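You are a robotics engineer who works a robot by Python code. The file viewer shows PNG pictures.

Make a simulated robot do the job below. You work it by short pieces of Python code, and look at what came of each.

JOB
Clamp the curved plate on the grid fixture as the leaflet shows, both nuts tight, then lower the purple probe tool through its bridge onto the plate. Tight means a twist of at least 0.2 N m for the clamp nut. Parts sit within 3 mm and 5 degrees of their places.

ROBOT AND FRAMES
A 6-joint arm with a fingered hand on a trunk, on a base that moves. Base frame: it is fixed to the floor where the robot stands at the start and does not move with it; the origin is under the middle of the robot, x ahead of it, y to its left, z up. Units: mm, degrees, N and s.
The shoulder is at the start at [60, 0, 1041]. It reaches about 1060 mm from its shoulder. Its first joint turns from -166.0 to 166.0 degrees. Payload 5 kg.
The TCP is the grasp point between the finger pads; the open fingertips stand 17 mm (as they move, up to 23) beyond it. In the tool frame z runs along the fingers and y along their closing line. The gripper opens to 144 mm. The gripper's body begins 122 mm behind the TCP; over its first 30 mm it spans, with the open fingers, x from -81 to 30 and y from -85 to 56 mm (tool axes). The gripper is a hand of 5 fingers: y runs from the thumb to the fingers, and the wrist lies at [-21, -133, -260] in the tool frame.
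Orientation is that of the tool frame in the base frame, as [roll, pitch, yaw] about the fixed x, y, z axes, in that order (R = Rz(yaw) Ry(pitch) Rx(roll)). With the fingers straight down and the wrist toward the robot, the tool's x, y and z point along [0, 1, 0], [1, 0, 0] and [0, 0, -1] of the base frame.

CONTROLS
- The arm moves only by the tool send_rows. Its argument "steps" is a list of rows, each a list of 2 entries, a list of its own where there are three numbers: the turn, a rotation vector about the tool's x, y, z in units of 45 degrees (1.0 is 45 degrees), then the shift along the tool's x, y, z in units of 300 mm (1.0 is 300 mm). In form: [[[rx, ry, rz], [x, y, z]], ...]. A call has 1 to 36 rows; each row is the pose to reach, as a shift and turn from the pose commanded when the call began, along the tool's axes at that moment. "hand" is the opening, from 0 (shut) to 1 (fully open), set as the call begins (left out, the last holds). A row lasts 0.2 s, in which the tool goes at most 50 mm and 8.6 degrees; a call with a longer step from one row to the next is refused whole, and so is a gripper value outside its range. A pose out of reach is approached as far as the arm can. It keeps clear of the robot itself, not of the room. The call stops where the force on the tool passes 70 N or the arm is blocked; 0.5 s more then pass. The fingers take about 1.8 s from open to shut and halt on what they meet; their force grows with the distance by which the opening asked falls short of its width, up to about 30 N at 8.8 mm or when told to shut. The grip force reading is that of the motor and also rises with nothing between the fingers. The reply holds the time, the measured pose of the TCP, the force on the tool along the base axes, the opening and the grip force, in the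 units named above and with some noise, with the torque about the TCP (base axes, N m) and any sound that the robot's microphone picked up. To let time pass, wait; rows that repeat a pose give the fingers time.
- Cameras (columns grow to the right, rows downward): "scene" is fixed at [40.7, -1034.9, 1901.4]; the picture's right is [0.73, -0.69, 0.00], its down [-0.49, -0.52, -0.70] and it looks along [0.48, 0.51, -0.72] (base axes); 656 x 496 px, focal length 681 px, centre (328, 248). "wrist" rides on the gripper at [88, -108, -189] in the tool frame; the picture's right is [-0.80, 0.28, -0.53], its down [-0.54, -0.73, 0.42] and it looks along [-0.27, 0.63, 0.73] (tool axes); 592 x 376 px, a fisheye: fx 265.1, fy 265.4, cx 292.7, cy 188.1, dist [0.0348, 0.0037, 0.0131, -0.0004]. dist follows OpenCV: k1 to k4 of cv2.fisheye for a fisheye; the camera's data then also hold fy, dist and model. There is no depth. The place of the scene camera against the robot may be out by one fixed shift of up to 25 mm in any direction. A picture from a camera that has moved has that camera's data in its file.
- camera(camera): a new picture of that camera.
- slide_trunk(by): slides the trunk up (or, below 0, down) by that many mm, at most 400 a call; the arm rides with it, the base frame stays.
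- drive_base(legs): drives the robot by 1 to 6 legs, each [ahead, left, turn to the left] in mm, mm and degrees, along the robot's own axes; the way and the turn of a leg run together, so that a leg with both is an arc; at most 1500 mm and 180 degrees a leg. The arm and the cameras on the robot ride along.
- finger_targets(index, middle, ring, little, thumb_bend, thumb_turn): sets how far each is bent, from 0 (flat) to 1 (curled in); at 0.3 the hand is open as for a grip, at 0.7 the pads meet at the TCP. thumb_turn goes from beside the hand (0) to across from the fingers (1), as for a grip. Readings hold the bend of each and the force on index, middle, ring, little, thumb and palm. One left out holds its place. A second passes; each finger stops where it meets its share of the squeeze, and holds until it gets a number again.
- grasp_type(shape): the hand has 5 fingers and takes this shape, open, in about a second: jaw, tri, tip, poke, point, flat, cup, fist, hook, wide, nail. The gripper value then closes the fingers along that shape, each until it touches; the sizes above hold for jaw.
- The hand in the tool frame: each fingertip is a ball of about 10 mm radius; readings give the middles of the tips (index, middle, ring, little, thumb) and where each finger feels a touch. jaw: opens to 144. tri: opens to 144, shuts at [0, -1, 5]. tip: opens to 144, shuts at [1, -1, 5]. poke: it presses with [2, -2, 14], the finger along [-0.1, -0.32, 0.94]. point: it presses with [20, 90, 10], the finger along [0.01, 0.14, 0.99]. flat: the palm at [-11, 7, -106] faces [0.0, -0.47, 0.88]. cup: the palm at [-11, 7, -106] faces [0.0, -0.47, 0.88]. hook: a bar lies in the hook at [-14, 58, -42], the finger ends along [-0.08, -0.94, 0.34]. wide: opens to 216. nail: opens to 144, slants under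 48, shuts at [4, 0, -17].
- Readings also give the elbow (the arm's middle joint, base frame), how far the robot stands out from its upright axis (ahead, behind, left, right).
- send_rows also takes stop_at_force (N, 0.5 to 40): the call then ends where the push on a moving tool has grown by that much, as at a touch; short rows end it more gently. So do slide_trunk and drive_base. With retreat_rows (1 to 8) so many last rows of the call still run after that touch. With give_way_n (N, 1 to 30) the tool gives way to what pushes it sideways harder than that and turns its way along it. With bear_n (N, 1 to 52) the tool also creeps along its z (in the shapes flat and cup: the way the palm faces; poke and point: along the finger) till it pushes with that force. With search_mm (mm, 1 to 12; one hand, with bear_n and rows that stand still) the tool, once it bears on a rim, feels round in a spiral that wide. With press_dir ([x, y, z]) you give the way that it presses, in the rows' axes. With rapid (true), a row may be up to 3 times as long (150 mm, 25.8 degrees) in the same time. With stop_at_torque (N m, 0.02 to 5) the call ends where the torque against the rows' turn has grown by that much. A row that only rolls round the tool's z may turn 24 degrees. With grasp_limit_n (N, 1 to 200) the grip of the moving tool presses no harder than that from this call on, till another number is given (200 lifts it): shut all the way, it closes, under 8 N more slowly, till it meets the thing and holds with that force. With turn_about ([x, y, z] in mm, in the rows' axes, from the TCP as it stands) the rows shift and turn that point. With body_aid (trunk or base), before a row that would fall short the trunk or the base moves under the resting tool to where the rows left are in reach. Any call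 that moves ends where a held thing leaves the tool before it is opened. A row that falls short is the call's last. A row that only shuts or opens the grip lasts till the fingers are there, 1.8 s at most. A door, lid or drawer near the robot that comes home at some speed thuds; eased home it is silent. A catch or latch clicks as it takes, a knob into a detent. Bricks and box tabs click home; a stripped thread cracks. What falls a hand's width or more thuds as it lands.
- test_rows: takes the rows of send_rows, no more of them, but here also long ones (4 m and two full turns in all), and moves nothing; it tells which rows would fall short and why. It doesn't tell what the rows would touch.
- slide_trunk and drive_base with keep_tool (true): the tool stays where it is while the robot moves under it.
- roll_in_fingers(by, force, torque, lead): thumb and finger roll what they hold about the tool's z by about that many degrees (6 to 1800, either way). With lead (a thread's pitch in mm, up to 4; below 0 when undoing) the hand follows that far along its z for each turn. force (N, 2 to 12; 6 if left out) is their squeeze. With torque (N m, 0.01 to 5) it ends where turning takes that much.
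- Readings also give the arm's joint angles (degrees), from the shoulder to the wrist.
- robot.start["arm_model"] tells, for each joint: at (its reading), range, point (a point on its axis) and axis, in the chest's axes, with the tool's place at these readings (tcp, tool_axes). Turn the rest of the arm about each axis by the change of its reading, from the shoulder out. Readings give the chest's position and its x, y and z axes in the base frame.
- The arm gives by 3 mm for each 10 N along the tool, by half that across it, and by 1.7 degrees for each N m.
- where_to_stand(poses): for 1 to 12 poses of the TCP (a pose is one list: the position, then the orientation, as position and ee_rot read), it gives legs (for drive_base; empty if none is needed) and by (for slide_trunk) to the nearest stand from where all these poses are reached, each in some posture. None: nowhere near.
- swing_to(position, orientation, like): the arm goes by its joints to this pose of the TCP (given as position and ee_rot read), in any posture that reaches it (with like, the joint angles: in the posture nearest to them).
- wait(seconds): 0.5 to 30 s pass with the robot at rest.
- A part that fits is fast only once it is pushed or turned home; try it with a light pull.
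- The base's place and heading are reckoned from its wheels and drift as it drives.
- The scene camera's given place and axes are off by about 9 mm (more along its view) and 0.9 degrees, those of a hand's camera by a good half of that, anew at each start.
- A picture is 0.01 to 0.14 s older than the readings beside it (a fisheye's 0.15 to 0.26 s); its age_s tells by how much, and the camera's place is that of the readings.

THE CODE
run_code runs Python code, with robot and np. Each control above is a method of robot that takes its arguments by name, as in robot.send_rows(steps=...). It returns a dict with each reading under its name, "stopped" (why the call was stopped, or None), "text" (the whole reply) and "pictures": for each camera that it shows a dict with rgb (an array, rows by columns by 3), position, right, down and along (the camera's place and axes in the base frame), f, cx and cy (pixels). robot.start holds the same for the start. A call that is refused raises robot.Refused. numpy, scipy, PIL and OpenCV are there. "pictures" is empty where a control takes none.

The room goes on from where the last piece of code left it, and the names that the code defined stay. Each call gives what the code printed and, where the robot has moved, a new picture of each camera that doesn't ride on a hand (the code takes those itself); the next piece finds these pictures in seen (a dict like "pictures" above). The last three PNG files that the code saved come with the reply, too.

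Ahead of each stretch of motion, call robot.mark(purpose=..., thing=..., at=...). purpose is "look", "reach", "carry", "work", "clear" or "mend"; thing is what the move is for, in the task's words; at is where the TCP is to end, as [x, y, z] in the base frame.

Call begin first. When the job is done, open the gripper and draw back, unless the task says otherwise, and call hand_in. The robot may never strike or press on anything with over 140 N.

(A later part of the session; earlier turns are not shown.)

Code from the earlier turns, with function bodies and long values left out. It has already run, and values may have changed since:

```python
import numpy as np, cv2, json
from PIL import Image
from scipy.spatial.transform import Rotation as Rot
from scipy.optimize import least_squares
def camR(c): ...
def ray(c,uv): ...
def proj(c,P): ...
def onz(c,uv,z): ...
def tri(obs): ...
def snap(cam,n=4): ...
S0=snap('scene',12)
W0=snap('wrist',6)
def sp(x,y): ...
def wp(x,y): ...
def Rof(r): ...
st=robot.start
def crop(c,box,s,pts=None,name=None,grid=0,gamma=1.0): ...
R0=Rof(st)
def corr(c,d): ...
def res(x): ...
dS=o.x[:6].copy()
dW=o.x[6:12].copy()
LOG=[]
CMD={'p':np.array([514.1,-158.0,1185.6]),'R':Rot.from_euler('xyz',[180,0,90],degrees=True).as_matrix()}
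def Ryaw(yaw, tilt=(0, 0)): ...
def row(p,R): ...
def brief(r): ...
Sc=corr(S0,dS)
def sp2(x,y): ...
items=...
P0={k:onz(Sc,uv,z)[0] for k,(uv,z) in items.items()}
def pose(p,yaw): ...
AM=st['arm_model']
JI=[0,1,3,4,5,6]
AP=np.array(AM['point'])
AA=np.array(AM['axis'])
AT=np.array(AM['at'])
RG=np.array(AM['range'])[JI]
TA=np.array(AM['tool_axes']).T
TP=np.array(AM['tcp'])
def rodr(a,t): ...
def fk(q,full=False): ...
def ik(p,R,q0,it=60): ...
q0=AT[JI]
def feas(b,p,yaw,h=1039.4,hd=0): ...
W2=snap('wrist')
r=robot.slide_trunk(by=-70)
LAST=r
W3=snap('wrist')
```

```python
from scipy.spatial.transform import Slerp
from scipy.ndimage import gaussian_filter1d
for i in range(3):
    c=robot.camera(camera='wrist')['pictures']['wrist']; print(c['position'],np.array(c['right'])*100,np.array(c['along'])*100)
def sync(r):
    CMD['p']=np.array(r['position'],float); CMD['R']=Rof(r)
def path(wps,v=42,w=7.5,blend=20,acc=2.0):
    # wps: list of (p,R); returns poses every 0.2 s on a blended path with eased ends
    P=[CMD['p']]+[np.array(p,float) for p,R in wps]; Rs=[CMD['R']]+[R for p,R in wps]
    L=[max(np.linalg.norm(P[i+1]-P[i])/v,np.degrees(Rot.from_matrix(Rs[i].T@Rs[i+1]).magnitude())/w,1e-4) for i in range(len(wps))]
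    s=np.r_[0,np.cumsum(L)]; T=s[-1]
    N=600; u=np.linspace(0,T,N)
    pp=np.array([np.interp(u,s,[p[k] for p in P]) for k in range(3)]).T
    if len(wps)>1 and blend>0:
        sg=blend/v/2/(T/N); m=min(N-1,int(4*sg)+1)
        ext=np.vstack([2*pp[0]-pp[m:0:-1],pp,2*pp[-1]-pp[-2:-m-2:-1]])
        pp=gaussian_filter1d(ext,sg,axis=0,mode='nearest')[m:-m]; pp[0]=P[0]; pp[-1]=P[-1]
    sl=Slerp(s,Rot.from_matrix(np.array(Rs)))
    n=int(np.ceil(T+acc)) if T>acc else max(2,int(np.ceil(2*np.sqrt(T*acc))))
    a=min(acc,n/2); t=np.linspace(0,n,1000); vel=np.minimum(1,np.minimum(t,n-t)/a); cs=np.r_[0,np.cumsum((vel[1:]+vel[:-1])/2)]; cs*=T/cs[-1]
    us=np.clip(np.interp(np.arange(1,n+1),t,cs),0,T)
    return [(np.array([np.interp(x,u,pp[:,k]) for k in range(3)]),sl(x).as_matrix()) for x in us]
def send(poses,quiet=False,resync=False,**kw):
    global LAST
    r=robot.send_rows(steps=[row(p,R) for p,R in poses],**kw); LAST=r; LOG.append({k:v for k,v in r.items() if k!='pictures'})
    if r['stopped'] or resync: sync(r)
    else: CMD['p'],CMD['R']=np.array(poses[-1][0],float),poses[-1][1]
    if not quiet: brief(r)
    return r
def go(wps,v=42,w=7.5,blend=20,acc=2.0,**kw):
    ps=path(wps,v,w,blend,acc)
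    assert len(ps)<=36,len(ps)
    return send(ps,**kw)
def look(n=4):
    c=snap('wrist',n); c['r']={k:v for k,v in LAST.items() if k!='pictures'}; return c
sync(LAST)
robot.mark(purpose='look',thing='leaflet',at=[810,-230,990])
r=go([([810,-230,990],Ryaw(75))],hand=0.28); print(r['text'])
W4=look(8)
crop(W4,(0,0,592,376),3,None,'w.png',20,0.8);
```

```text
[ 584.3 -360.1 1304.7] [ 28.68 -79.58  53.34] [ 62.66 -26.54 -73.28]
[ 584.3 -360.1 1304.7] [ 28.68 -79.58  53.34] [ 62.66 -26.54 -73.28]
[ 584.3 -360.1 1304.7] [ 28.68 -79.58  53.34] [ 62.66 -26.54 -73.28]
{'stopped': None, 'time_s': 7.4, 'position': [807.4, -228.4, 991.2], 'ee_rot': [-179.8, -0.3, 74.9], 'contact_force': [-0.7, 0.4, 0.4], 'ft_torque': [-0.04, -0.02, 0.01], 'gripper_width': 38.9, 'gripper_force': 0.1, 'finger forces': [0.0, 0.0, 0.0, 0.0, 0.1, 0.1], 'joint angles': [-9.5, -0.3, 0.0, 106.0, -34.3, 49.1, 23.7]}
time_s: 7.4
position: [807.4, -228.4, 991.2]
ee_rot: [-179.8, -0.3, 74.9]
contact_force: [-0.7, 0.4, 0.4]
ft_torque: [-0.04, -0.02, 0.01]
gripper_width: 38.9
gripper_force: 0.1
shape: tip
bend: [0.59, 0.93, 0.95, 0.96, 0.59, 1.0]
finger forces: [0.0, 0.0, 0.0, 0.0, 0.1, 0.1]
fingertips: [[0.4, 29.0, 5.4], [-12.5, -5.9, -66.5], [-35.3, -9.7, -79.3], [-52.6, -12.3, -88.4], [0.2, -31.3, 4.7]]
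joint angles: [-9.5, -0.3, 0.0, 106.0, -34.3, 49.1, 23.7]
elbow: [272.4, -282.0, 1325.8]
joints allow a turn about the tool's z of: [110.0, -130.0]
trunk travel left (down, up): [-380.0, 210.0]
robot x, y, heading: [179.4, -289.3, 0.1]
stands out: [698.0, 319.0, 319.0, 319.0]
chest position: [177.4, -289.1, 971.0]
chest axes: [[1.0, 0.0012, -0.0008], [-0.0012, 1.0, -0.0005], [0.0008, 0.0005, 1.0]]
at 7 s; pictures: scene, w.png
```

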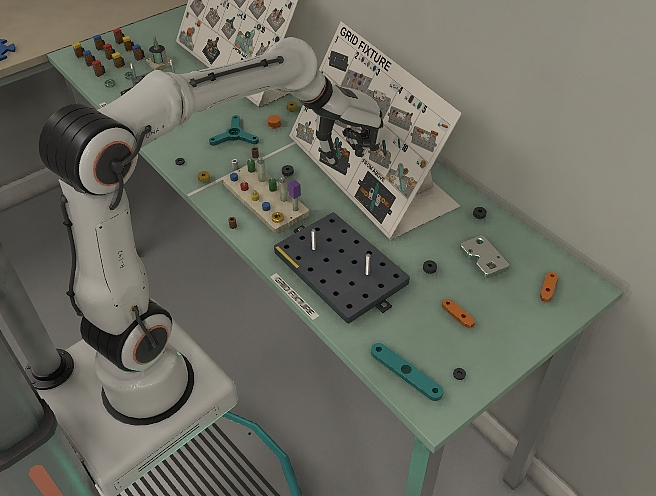

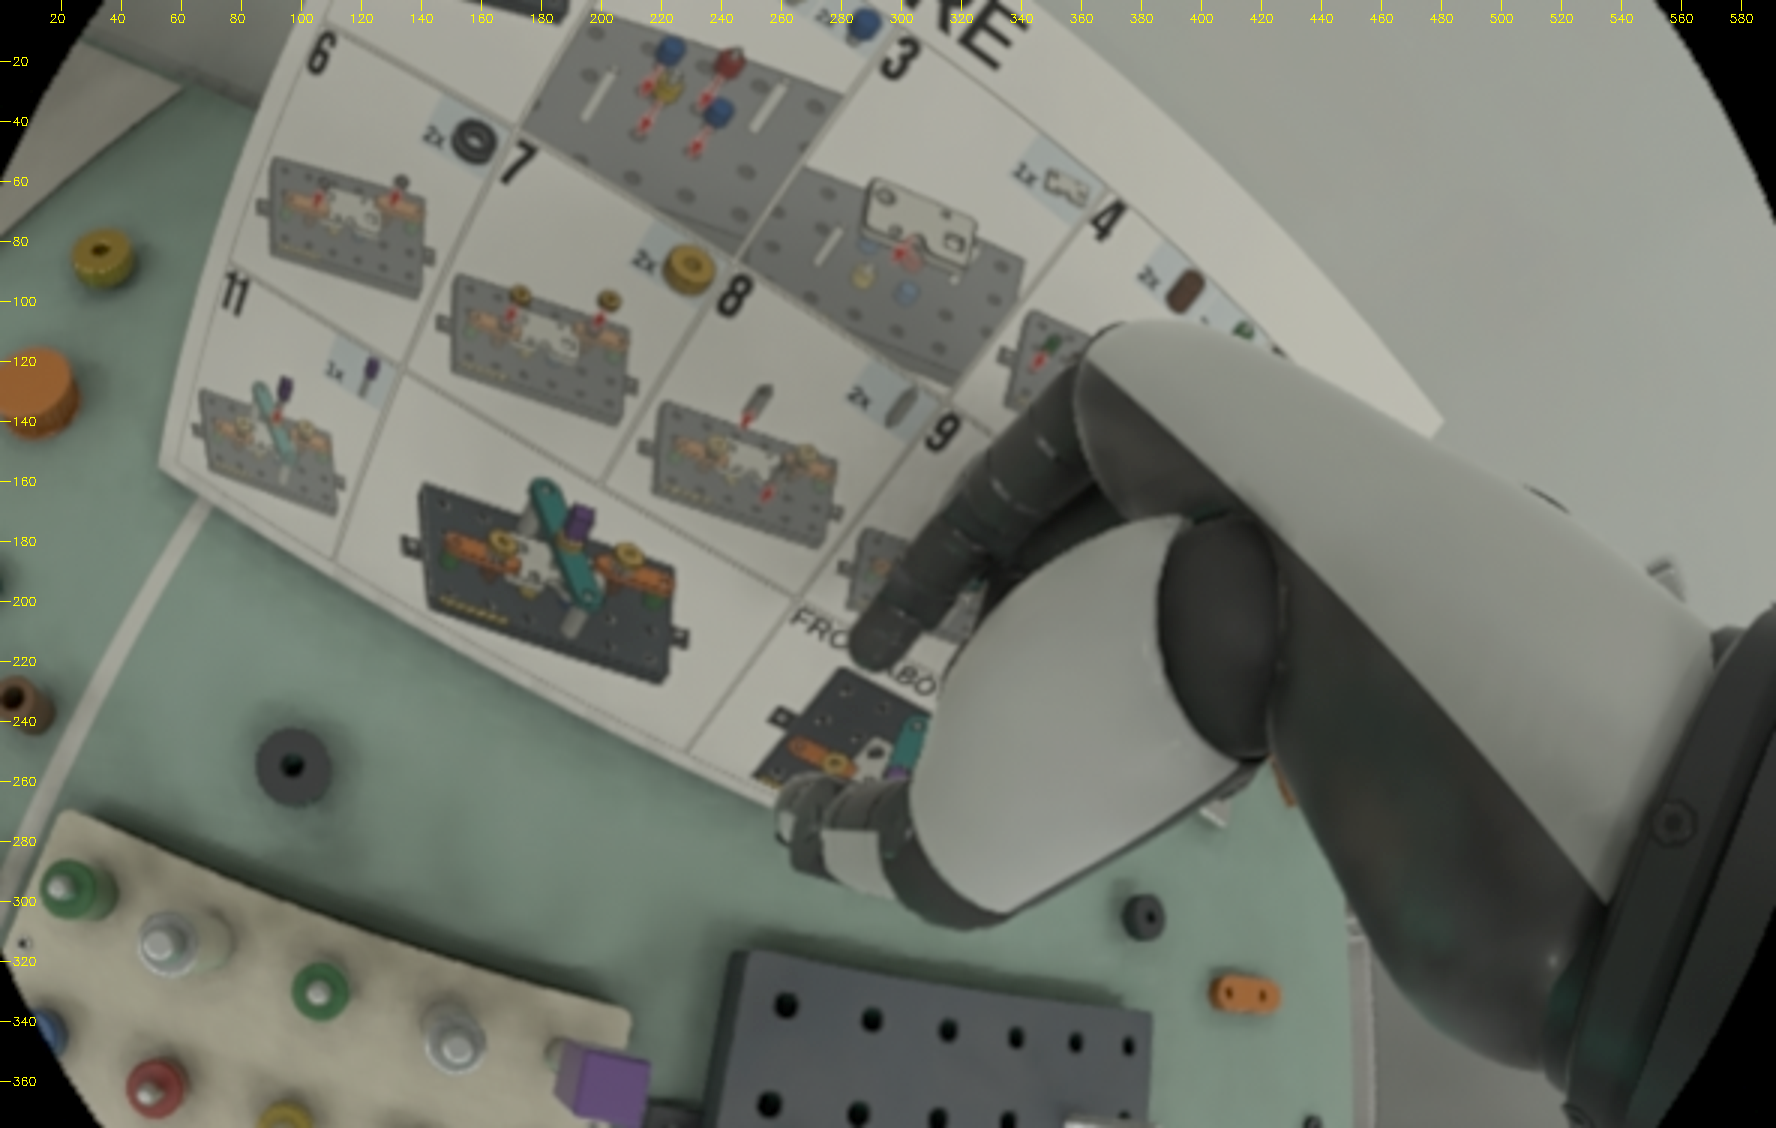

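```python
def rect(c,O,U,V,n,m):
    a,b=np.meshgrid((np.arange(n)+.5)/n,(np.arange(m)+.5)/m)
    P=O+a.reshape(-1,1)*U+b.reshape(-1,1)*V
    uv=proj(c,P).astype(np.float32)
    return cv2.remap(c['rgb'],uv[:,0].reshape(m,n),uv[:,1].reshape(m,n),cv2.INTER_CUBIC)
def sharp(a,s=4,k=1.2):
    f=a.astype(float); g=cv2.GaussianBlur(f,(0,0),s); return np.clip((f+k*(f-g))*1.25,0,255).astype(np.uint8)
TL=np.array([1026,0,1121.]);BL=np.array([890,35,841.]);BR=np.array([818,-375,839.])
Image.fromarray(sharp(rect(corr(W4,dW),TL+0.1*(BL-TL),(BR-BL)*0.72,(BL-TL)*0.92,1700,1630),7)).save('leaf.png')
Image.fromarray(sharp(rect(corr(W3,dW),TL+0.1*(BL-TL)+0.5*(BR-BL),(BR-BL)*0.52,(BL-TL)*0.92,1200,1600),9)).save('leaf2.png')
```

```text
at 7 s; pictures: leaf.png, leaf2.png
```

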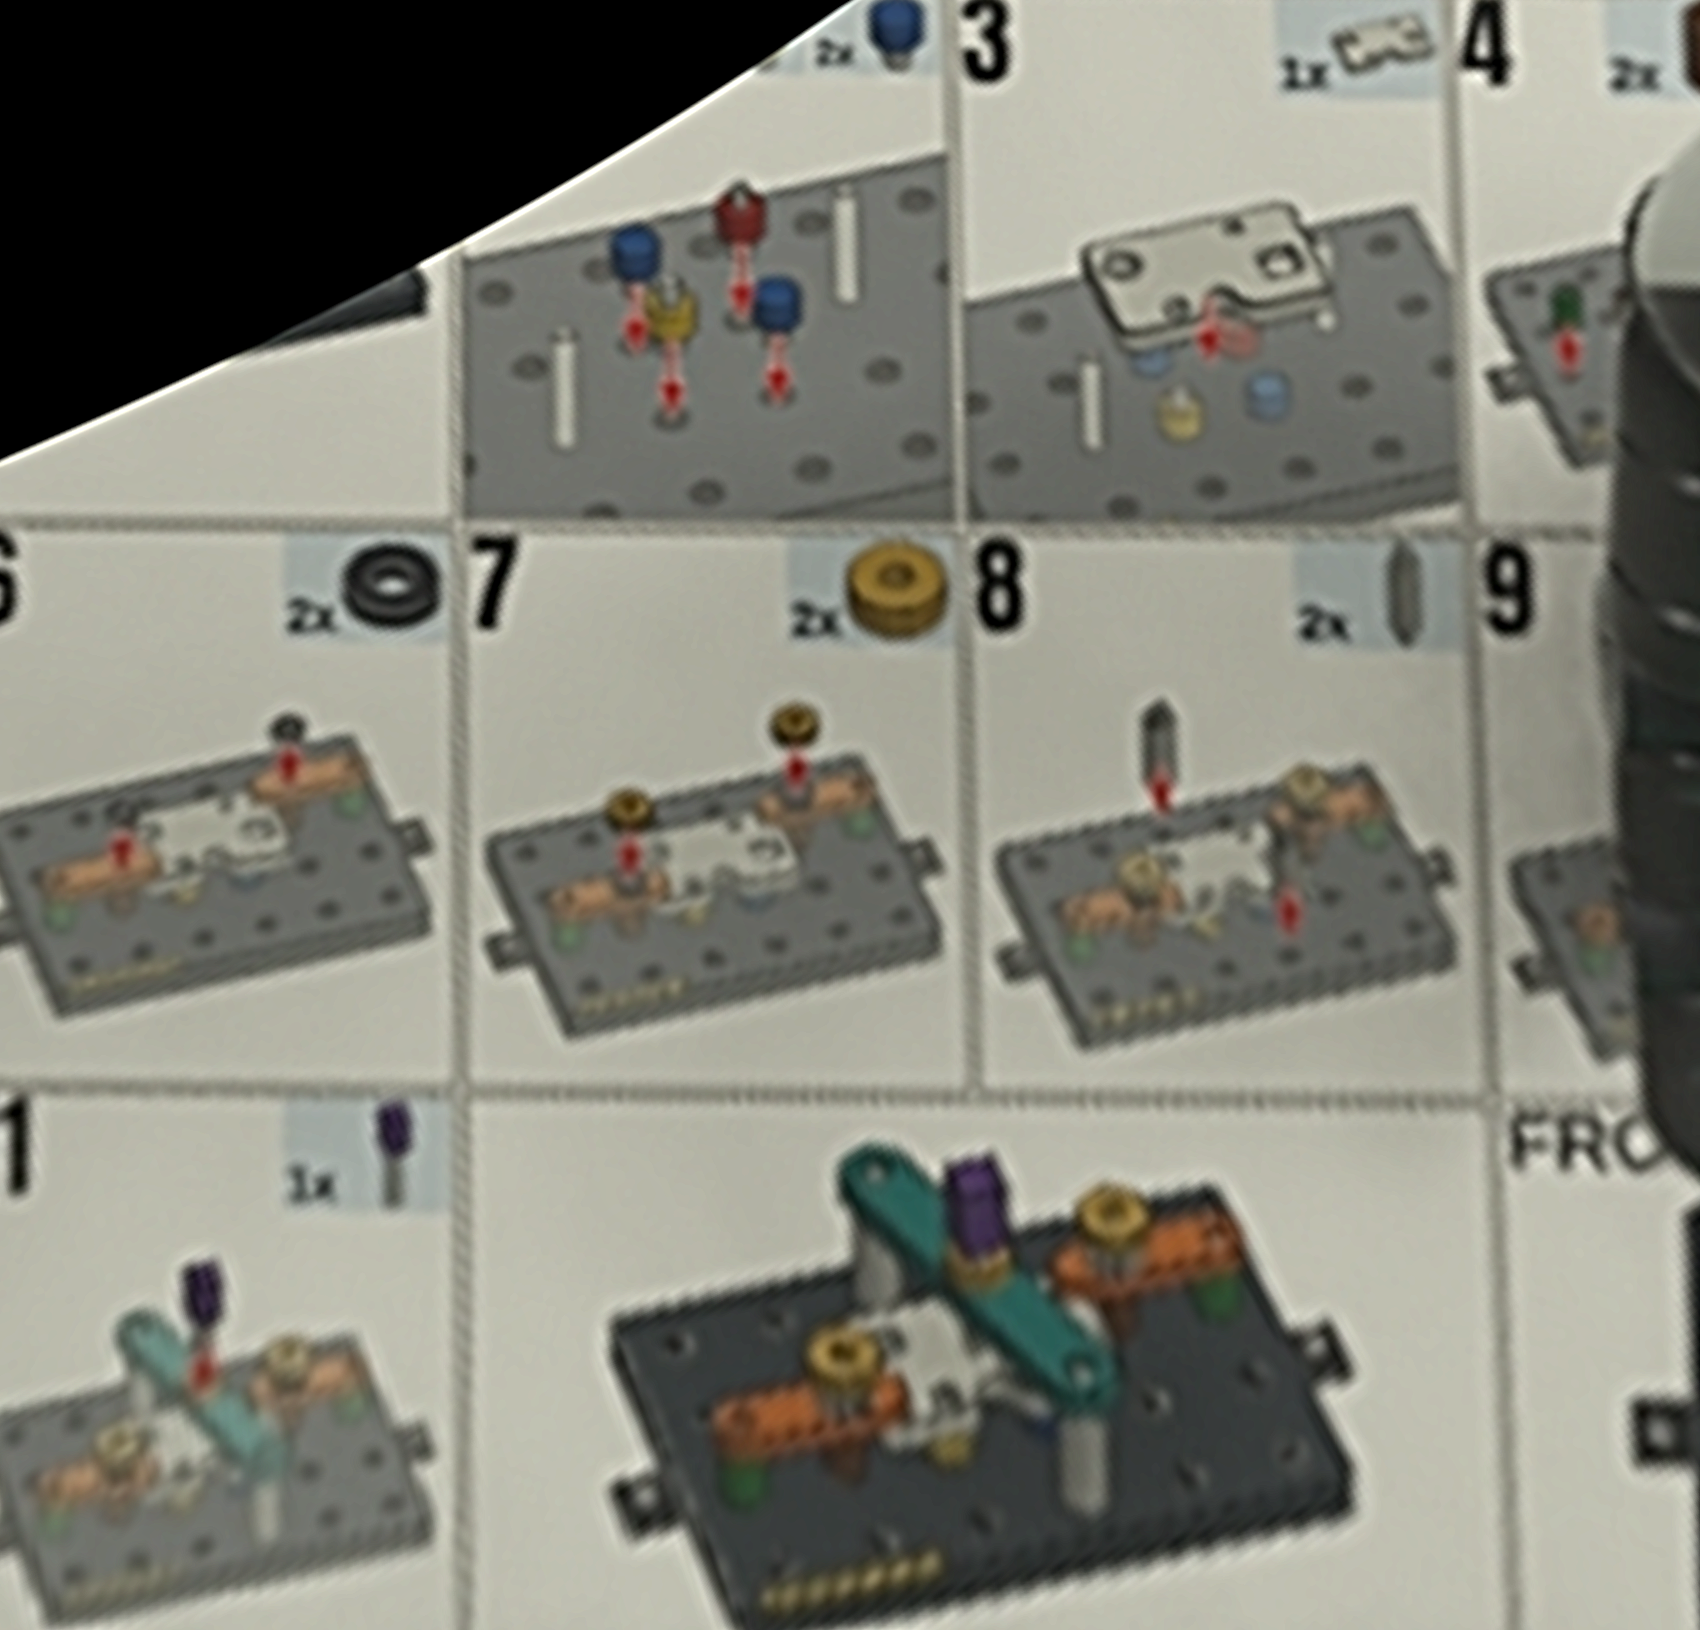

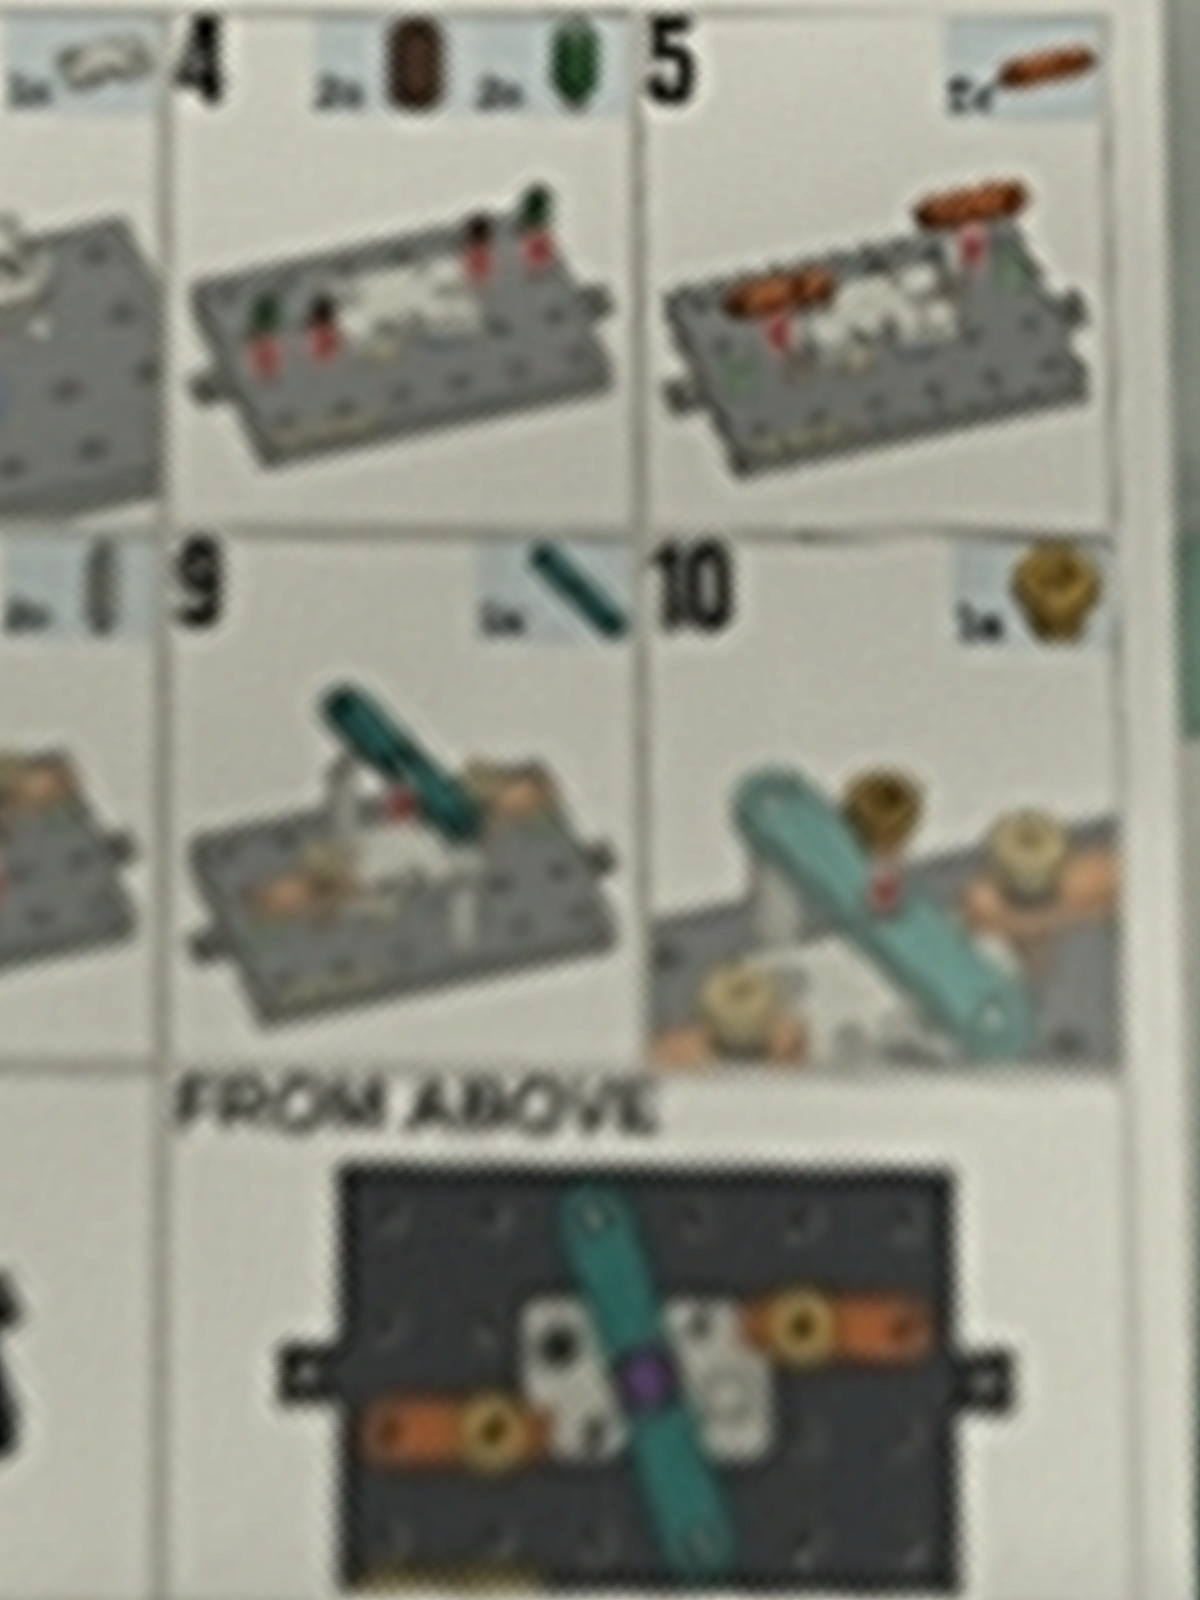

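```python
# exact nominal mount (rotation from pictures, position as given)
Ms=[Rof(c['r']).T@camR(c) for c in (W2,W3,W4)]+[R0.T@camR(W0)]
print([np.degrees(Rot.from_matrix(Ms[0].T@m).as_rotvec()) for m in Ms])
print([(c['position']-np.array(c['r']['position']))@Rof(c['r']) for c in (W2,W3,W4)])
GP=np.array([615.8,-266.9,870.,-4.0,40.])  # x,y,z of hole (0,0), heading, pitch
def hole(i,j,g=None):
    g=GP if g is None else g; t=np.radians(g[3])
    return np.array([g[0],g[1],g[2]])+g[4]*(i*np.array([np.cos(t),np.sin(t),0])+j*np.array([np.sin(t),-np.cos(t),0]))
def darkblob(c,uv,rad=6,it=3):
    g=c['rgb'].astype(float).mean(2); uv=np.array(uv,float)
    for k in range(it):
        x0,y0=int(round(uv[0])),int(round(uv[1])); R=int(rad+2)
        if x0-R<0 or y0-R<0 or x0+R>=g.shape[1] or y0+R>=g.shape[0]: return None
        p=g[y0-R:y0+R+1,x0-R:x0+R+1]; yy,xx=np.mgrid[y0-R:y0+R+1,x0-R:x0+R+1]; d=np.hypot(xx-uv[0],yy-uv[1])
        bg=np.median(p[(d>rad-.5)&(d<rad+1.5)]); mn=p[d<rad].min()
        if mn>0.55*bg: return None
        w=np.clip((bg*0.85-p)/(0.85*bg-mn)/0.7,0,1)*(d<rad)
        uv=np.array([(w*xx).sum(),(w*yy).sum()])/w.sum()
    return uv
S4=snap('scene',8)
ALLH=[(i,j) for i in range(4) for j in range(6) if (i,j) not in [(1,1),(2,4)]]
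def findholes(c,cc,ids,rad):
    out={}
    for h in ids:
        u=proj(cc,hole(*h))[0]; v=darkblob(c,u,rad)
        if v is not None and np.linalg.norm(v-u)<rad: out[h]=v
    return out
OB={}
OB['W2']=findholes(W2,corr(W2,dW),ALLH,7); OB['W3']=findholes(W3,corr(W3,dW),ALLH,7)
OB['W4']=findholes(W4,corr(W4,dW),[(3,j) for j in range(6)]+[(2,0),(2,1)],7)
OB['S0']=findholes(S0,corr(S0,dS),[h for h in ALLH if h not in[(2,0),(3,3)]],5)
print({k:len(v) for k,v in OB.items()})
a=crop(W3,(50,170,250,360),5,list(OB['W3'].values())); b=crop(W4,(220,300,420,376),5,list(OB['W4'].values()))
Image.fromarray(np.vstack([a,b])).save('a.png')
crop(S4,(290,50,410,190),8,None,'b.png',10,0.6);
```

```text
[array([0., 0., 0.]), array([ 0.13, -0.22, -0.09]), array([-0.01, -0.08, -0.14]), array([ 0.12, -0.12, -0.04])]
[array([  89.34, -108.15, -188.51]), array([  87.06, -107.95, -187.55]), array([  89.67, -107.65, -187.16])]
{'W2': 22, 'W3': 16, 'W4': 4, 'S0': 20}
at 7 s; pictures: a.png, b.png
```

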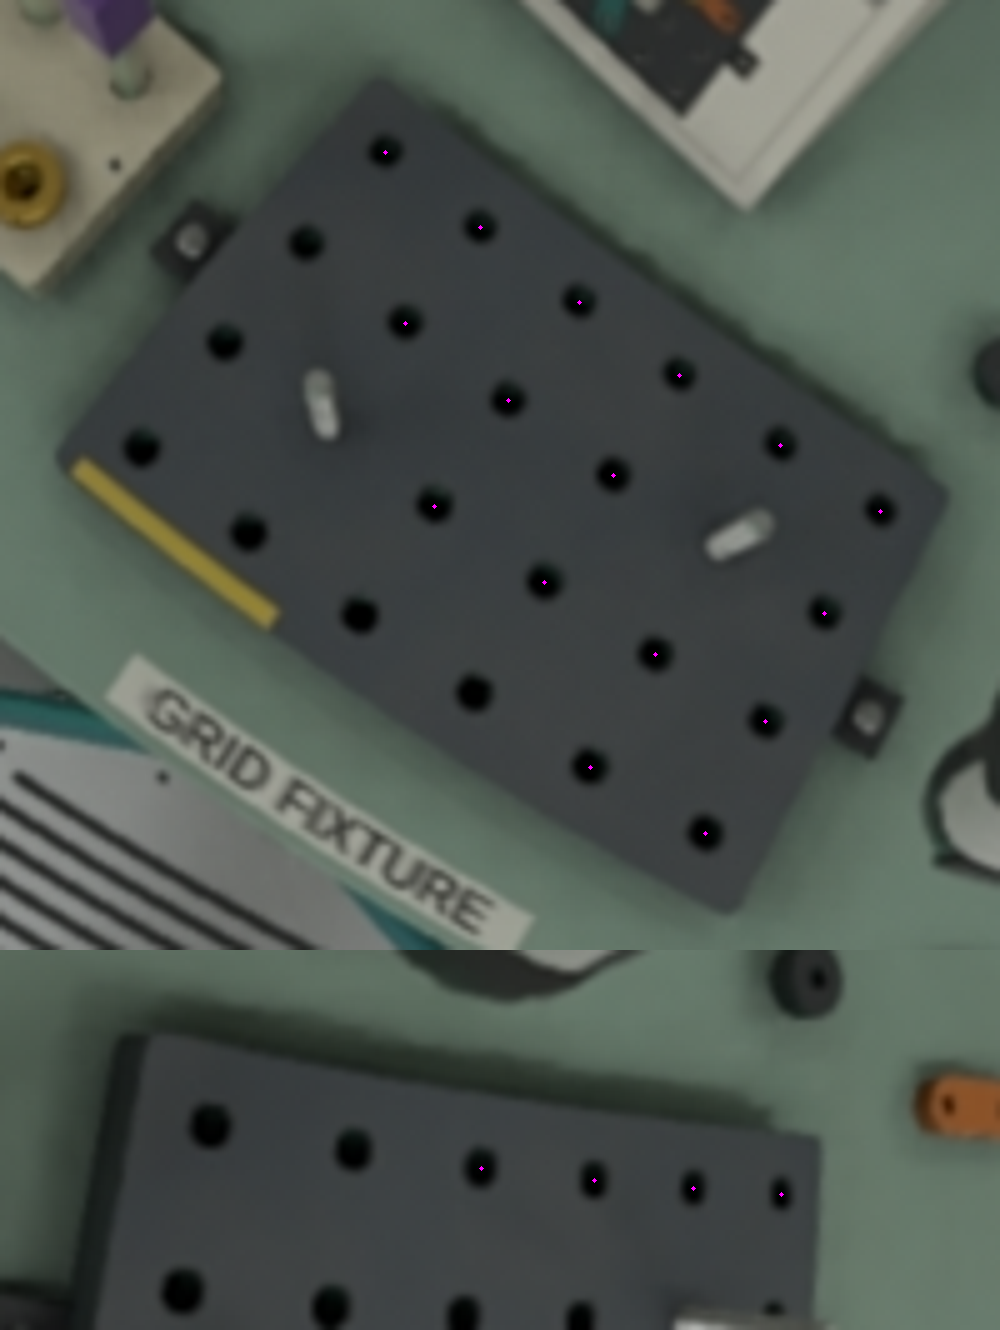

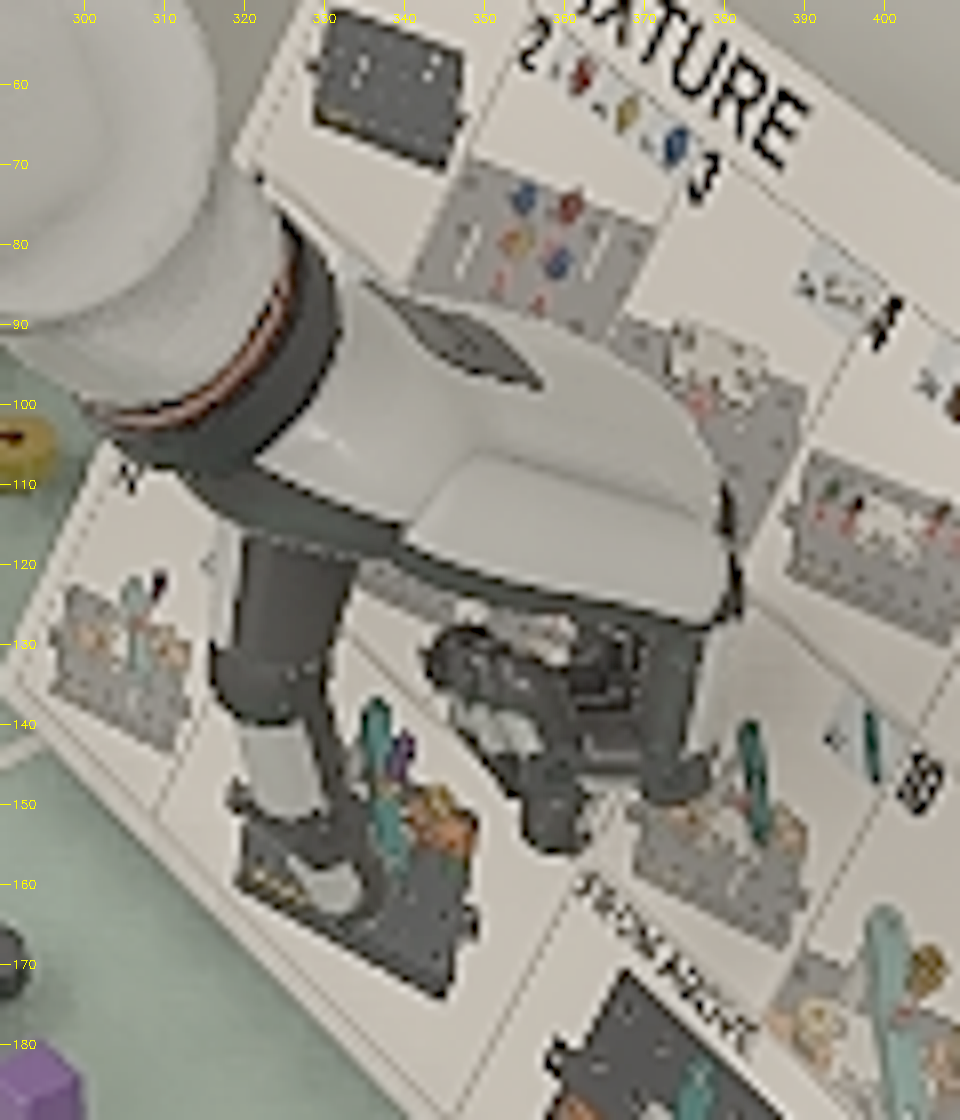

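```python
VIEWS={'W2':W2,'W3':W3,'W4':W4,'S0':S0}
LM={}  # free landmarks: name -> {view:uv}
MT=np.array([88.3,-108.,-188.5]); MR=Rot.from_matrix(np.array(Ms)).mean().as_matrix()
def tcp_of(c):
    R=camR(c)@MR.T; return c['position']-R@MT,R
def bundle(sp=0.5,sr=0.06,verbose=True,fixpitch=True):
    global dW,dS,GP,DV,LMP
    wv=[k for k in VIEWS if k[0]=='W']; ln=list(LM)
    def cams(x):
        d={k:corr(corr(VIEWS[k],x[17+6*n:23+6*n]),x[:6]) for n,k in enumerate(wv)}
        d['S0']=corr(S0,x[6:12]); return d
    def res(x):
        C=cams(x); r=[]
        for k,ob in OB.items():
            if len(ob): r.append(((proj(C[k],[hole(*h,x[12:17]) for h in ob])-np.array(list(ob.values())))/0.2).ravel())
        L=x[17+6*len(wv):].reshape(-1,3)
        for n,p in zip(ln,L):
            for k,uv in LM[n].items(): r.append((proj(C[k],p)[0]-uv)/0.4)
        r.append(x[:3]/4); r.append(x[3:6]/.45); r.append(x[6:9]/20); r.append(x[9:12]/.8)
        r.append([(x[16]-40)/(0.01 if fixpitch else 2)])
        v=x[17:17+6*len(wv)].reshape(-1,6); r.append((v[:,:3]/sp).ravel()); r.append((v[:,3:]/sr).ravel())
        return np.concatenate(r)
    x0=np.r_[dW,dS,GP,np.zeros(6*len(wv))]
    C=cams(x0)
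    for n in ln: x0=np.r_[x0,tri([(C[k],uv) for k,uv in LM[n].items()])[0]]
    o=least_squares(res,x0,loss='soft_l1',f_scale=2,x_scale='jac'); x=o.x
    dW,dS,GP=x[:6].copy(),x[6:12].copy(),x[12:17].copy(); DV={k:x[17+6*n:23+6*n] for n,k in enumerate(wv)}
    LMP=dict(zip(ln,x[17+6*len(wv):].reshape(-1,3))); C=cams(x)
    sd=np.sqrt(np.diag(np.linalg.inv(o.jac.T@o.jac)))
    if verbose:
        print('dW',dW,'+-',sd[:6]); print('dS',dS); print('GP',GP,'+-',sd[12:17])
        for k,ob in OB.items():
            if len(ob): print(k,len(ob),'rms %.2f'%np.sqrt(((proj(C[k],[hole(*h) for h in ob])-np.array(list(ob.values())))**2).mean()),DV.get(k))
        for n in ln: print(n,LMP[n],'%.2f'%max(np.abs(proj(C[k],LMP[n])[0]-uv).max() for k,uv in LM[n].items()))
    return C
C=bundle()
for k in ['W2','W3']: OB[k]=findholes(VIEWS[k],C[k],ALLH,7)
OB['W4']=findholes(W4,C['W4'],[(3,j) for j in range(6)]+[(2,0),(2,1)],7)
C=bundle(fixpitch=False); C=bundle()
```

```text
dW [ 1.6  -3.28  4.45 -0.23  0.01 -0.49] +- [3.63 3.97 4.23 0.28 0.19 0.22]
dS [-11.7    7.23   8.33  -0.87  -0.92  -0.21]
GP [ 612.92 -255.77  878.66   -3.8    40.  ] +- [3.73 3.85 4.57 0.27 0.01]
W2 22 rms 0.09 [-2.13 -0.42 -1.11  0.   -0.61  0.07]
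W3 16 rms 0.06 [ 0.77  0.27  1.64 -0.    0.16 -0.05]
W4 4 rms 0.06 [ 0.35  0.08 -0.06 -0.01  0.02 -0.02]
S0 20 rms 0.07 None
dW [-0.42 -1.97  2.2  -0.31 -0.17 -0.51] +- [3.78 3.89 4.01 0.26 0.21 0.22]
dS [-14.85  10.24  -1.64  -0.87  -0.92  -0.21]
GP [ 609.25 -253.66  875.18   -3.81   40.34] +- [4.23 3.87 4.63 0.27 0.19]
W2 22 rms 0.09 [-1.5  -0.46 -1.59  0.   -0.48  0.07]
W3 22 rms 0.06 [ 1.03  0.4   1.45 -0.02  0.29 -0.06]
W4 6 rms 0.06 [ 0.12  0.02  0.05  0.01  0.   -0.02]
S0 20 rms 0.07 None
dW [ 2.16 -3.89  5.47 -0.23 -0.02 -0.48] +- [3.66 4.08 4.41 0.25 0.18 0.22]
dS [-11.     6.84   8.86  -0.87  -0.9   -0.2 ]
GP [ 614.14 -255.95  878.56   -3.82   40.  ] +- [3.6  3.87 4.81 0.27 0.01]
W2 22 rms 0.09 [-2.11 -0.45 -1.19  0.   -0.58  0.08]
W3 22 rms 0.06 [ 0.75  0.22  1.61 -0.01  0.19 -0.04]
W4 6 rms 0.06 [ 0.37  0.13 -0.03  0.    0.02 -0.03]
S0 20 rms 0.07 None
at 7 s; pictures: none, as the robot has not moved
```

```python
del VIEWS['W2']; del OB['W2']
C=bundle()
p4,R4=tcp_of(W4); print(p4,W4['r']['position'])
ft=np.array(W4['r']['fingertips'])
Sc=corr(S4,dS); print(proj(Sc,p4+ft@R4.T)); 
def toolplane(c,uv,p,R,x):
    d=ray(c,uv)@R; o=(c['position']-p)@R
    return o+d*((x-o[0])/d[:,0])[:,None]
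off=proj(Sc,p4+ft@R4.T)[[0,4]].mean(0)-np.array([(358,151),(332,160)]).mean(0); print(off)
for n,uv,x in [('little PIP',(374,145),-60),('little MCP',(374,127),-60),('little DIP',(353,139),-55),('thumb IP',(329,152),0),('thumb MP',(323,134),0),('thumb base',(326,117),0)]:
    print(n,toolplane(Sc,np.array([uv])+off,p4,R4,x))
Wc=C['W4']; print(proj(Wc,p4+ft@R4.T))
for n,uv,x in [('tip',(291,214),0.4),('DIP',(304,196),2),('PIP',(322,171),5),('prox',(355,140),8)]:
    print(n,toolplane(Wc,[uv],p4,R4,x))
crop(W4,(240,110,400,320),6,proj(Wc,p4+ft@R4.T),'a.png',10,0.5);
```

```text
dW [ 2.5  -1.55  2.2  -0.35  0.24 -0.32] +- [3.68 3.59 3.67 0.28 0.17 0.21]
dS [-18.83   7.03   5.21  -0.87  -0.73   0.  ]
GP [ 610.03 -255.1   881.18   -4.1    40.  ] +- [3.16 3.73 4.2  0.25 0.01]
W3 22 rms 0.06 [-0.11 -0.13  0.06 -0.01  0.    0.02]
W4 6 rms 0.06 [ 0.14  0.1  -0.03  0.   -0.   -0.03]
S0 20 rms 0.07 None
[ 807.84 -227.36  989.88] [807.4, -228.4, 991.2]
[[358.68 154.07]
 [347.75 134.64]
 [351.79 136.23]
 [355.08 137.69]
 [333.48 162.51]]
[1.08 2.79]
little PIP [[-60.    30.24 -53.01]]
little MCP [[-60.    27.79 -98.01]]
little DIP [[-55.   -15.66 -81.32]]
thumb IP [[  0.   -39.37 -18.93]]
thumb MP [[  0.  -52.8 -69.6]]
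thumb base [[   0.    -45.87 -108.31]]
[[294.44 219.89]
 [351.61 235.43]
 [386.3  249.82]
 [411.07 260.08]
 [274.49 277.43]]
tip [[ 0.4  41.72 18.37]]
DIP [[ 2.   54.76 -0.86]]
PIP [[  5.    69.84 -27.99]]
prox [[  8.    73.33 -75.7 ]]
at 7 s; pictures: a.png
```

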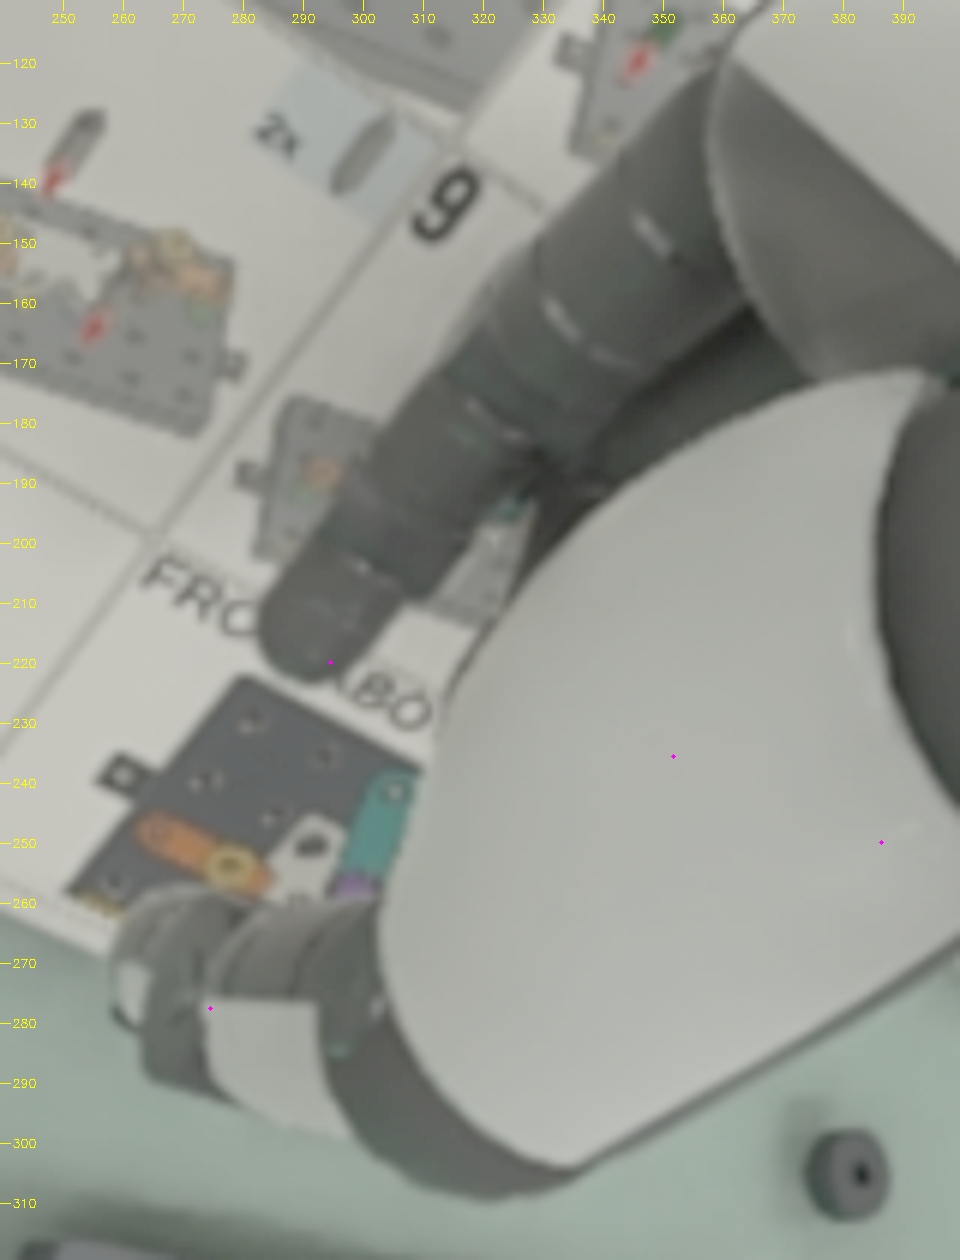

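```python
def t3(**kw): 
    P,e=tri([(C[k],uv) for k,uv in kw.items()]); return P,np.round(e,1)
def w3(x,y): return (x/3-.5,y/3-.5)
print('probe top',t3(S0=sp2(1155,752),W3=w3(208,488),W4=w3(612,1090)))
print('post2 top',t3(S0=sp2(1058,712),W3=w3(153,457),W4=w3(458,1048)))
print('post1 top',t3(S0=sp2(882,555),W3=w3(57,353),W4=w3(158,945)))
print('green2 top',t3(S0=sp2(978,710),W3=w3(119,436),W4=w3(318,992)))
print('red top',t3(S0=sp2(752,733),W4=w3(149,1093)))
print('rack corner',t3(S0=sp2(1272,965),W3=w3(283,556),W4=w3(632,1012)))
print('black nut',t3(S0=sp2(1101,631),W3=w3(179,359),W4=w3(292,765)))
print('leaf BL',t3(S0=(280+55/6-.5,10+750/6-.5),W3=w3(188,209),W4=w3(160,466)))
CH=np.array([177.4,-289.1,971.0])
def jq(p,yaw,R=None):
    q=np.array(LAST['joint angles'])[JI]; pa,Ra=fk(q); Rb=Ryaw(yaw) if R is None else R
    sl=Slerp([0,1],Rot.from_matrix([Ra,Rb]))
    for t in np.linspace(0.1,1,10): q,e=ik(pa+(np.array(p)-CH-pa)*t,sl(t).as_matrix(),q,25)
    return q,round(e,1)
for p in ([662,-48,900],[685,-380,900]):
    for y in (20,-33,-49): print(p,y,jq(p,y), robot.test_rows(steps=[row(p,Ryaw(y))])['text'].split('\n')[0][:150])
```

```text
probe top (array([ 700.19, -179.99,  950.4 ]), array([0.7, 0.9, 0.6]))
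post2 top (array([ 701.74, -138.21,  935.82]), array([0.3, 0.9, 0.9]))
post1 top (array([709.08, -54.  , 937.21]), array([1. , 1.2, 0.5]))
green2 top (array([706.5 , -96.3 , 907.47]), array([0.5, 0.6, 0.2]))
red top (array([661.55, -51.39, 897.92]), array([0.3, 0.3]))
rack corner (array([ 719.23, -202.93,  876.86]), array([1. , 0.4, 0.7]))
black nut (array([775.5 , -64.66, 876.92]), array([0., 0., 0.]))
leaf BL (array([866.32,  34.3 , 872.02]), array([1.2, 1. , 0.3]))
[662, -48, 900] 20 (array([-44.98,  13.82, 102.29, -64.02,  99.76,  94.19]), np.float64(0.0)) every row is in reach
[662, -48, 900] -33 (array([-37.23,  28.59,  81.36, -61.08, 132.89, 111.85]), np.float64(0.0)) every row is in reach
[662, -48, 900] -49 (array([-33.97,  31.02,  77.66, -57.21, 138.38, 120.22]), np.float64(0.0)) every row is in reach
[685, -380, 900] 20 (array([ -4.07,  -5.25, 124.6 , -61.77,  67.65,  78.53]), np.float64(0.0)) every row is in reach
[685, -380, 900] -33 (array([ -3.71,  13.18, 103.13, -62.91, 106.98,  99.98]), np.float64(0.0)) every row is in reach
[685, -380, 900] -49 (array([ -1.36,  17.87,  96.83, -61.76, 116.77, 105.33]), np.float64(0.0)) every row is in reach
at 7 s; pictures: scene
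```

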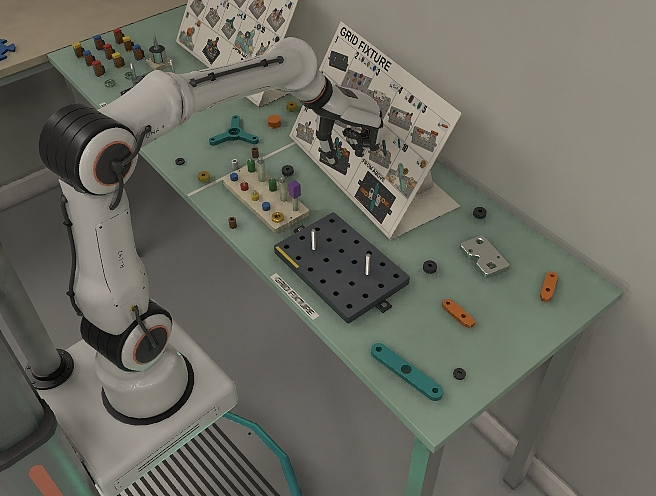

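```python
robot.mark(purpose='reach',thing='red locating pin',at=[661,-51,893])
r=go([([735,-140,1003],Ryaw(21)),([661,-51,975],Ryaw(-33))],blend=60,hand=0.22)
W5=look(6); print(tcp_of(W5)[0])
crop(W5,(0,0,592,376),3,None,'w.png',20,0.8);
```

```text
{'stopped': None, 'time_s': 11.2, 'position': [659.6, -49.4, 975.3], 'ee_rot': [180.0, 0.2, -33.0], 'contact_force': [-0.2, 0.0, 0.2], 'ft_torque': [0.01, -0.03, -0.01], 'gripper_width': 32.0, 'gripper_force': 0.1, 'finger forces': [0.0, 0.0, 0.0, 0.0, 0.0, 0.0], 'joint angles': [-37.0, 25.6, 0.0, 74.8, -76.2, 151.9, 95.0]}
[659.6  -47.84 973.54]
at 11 s; pictures: scene, w.png
```

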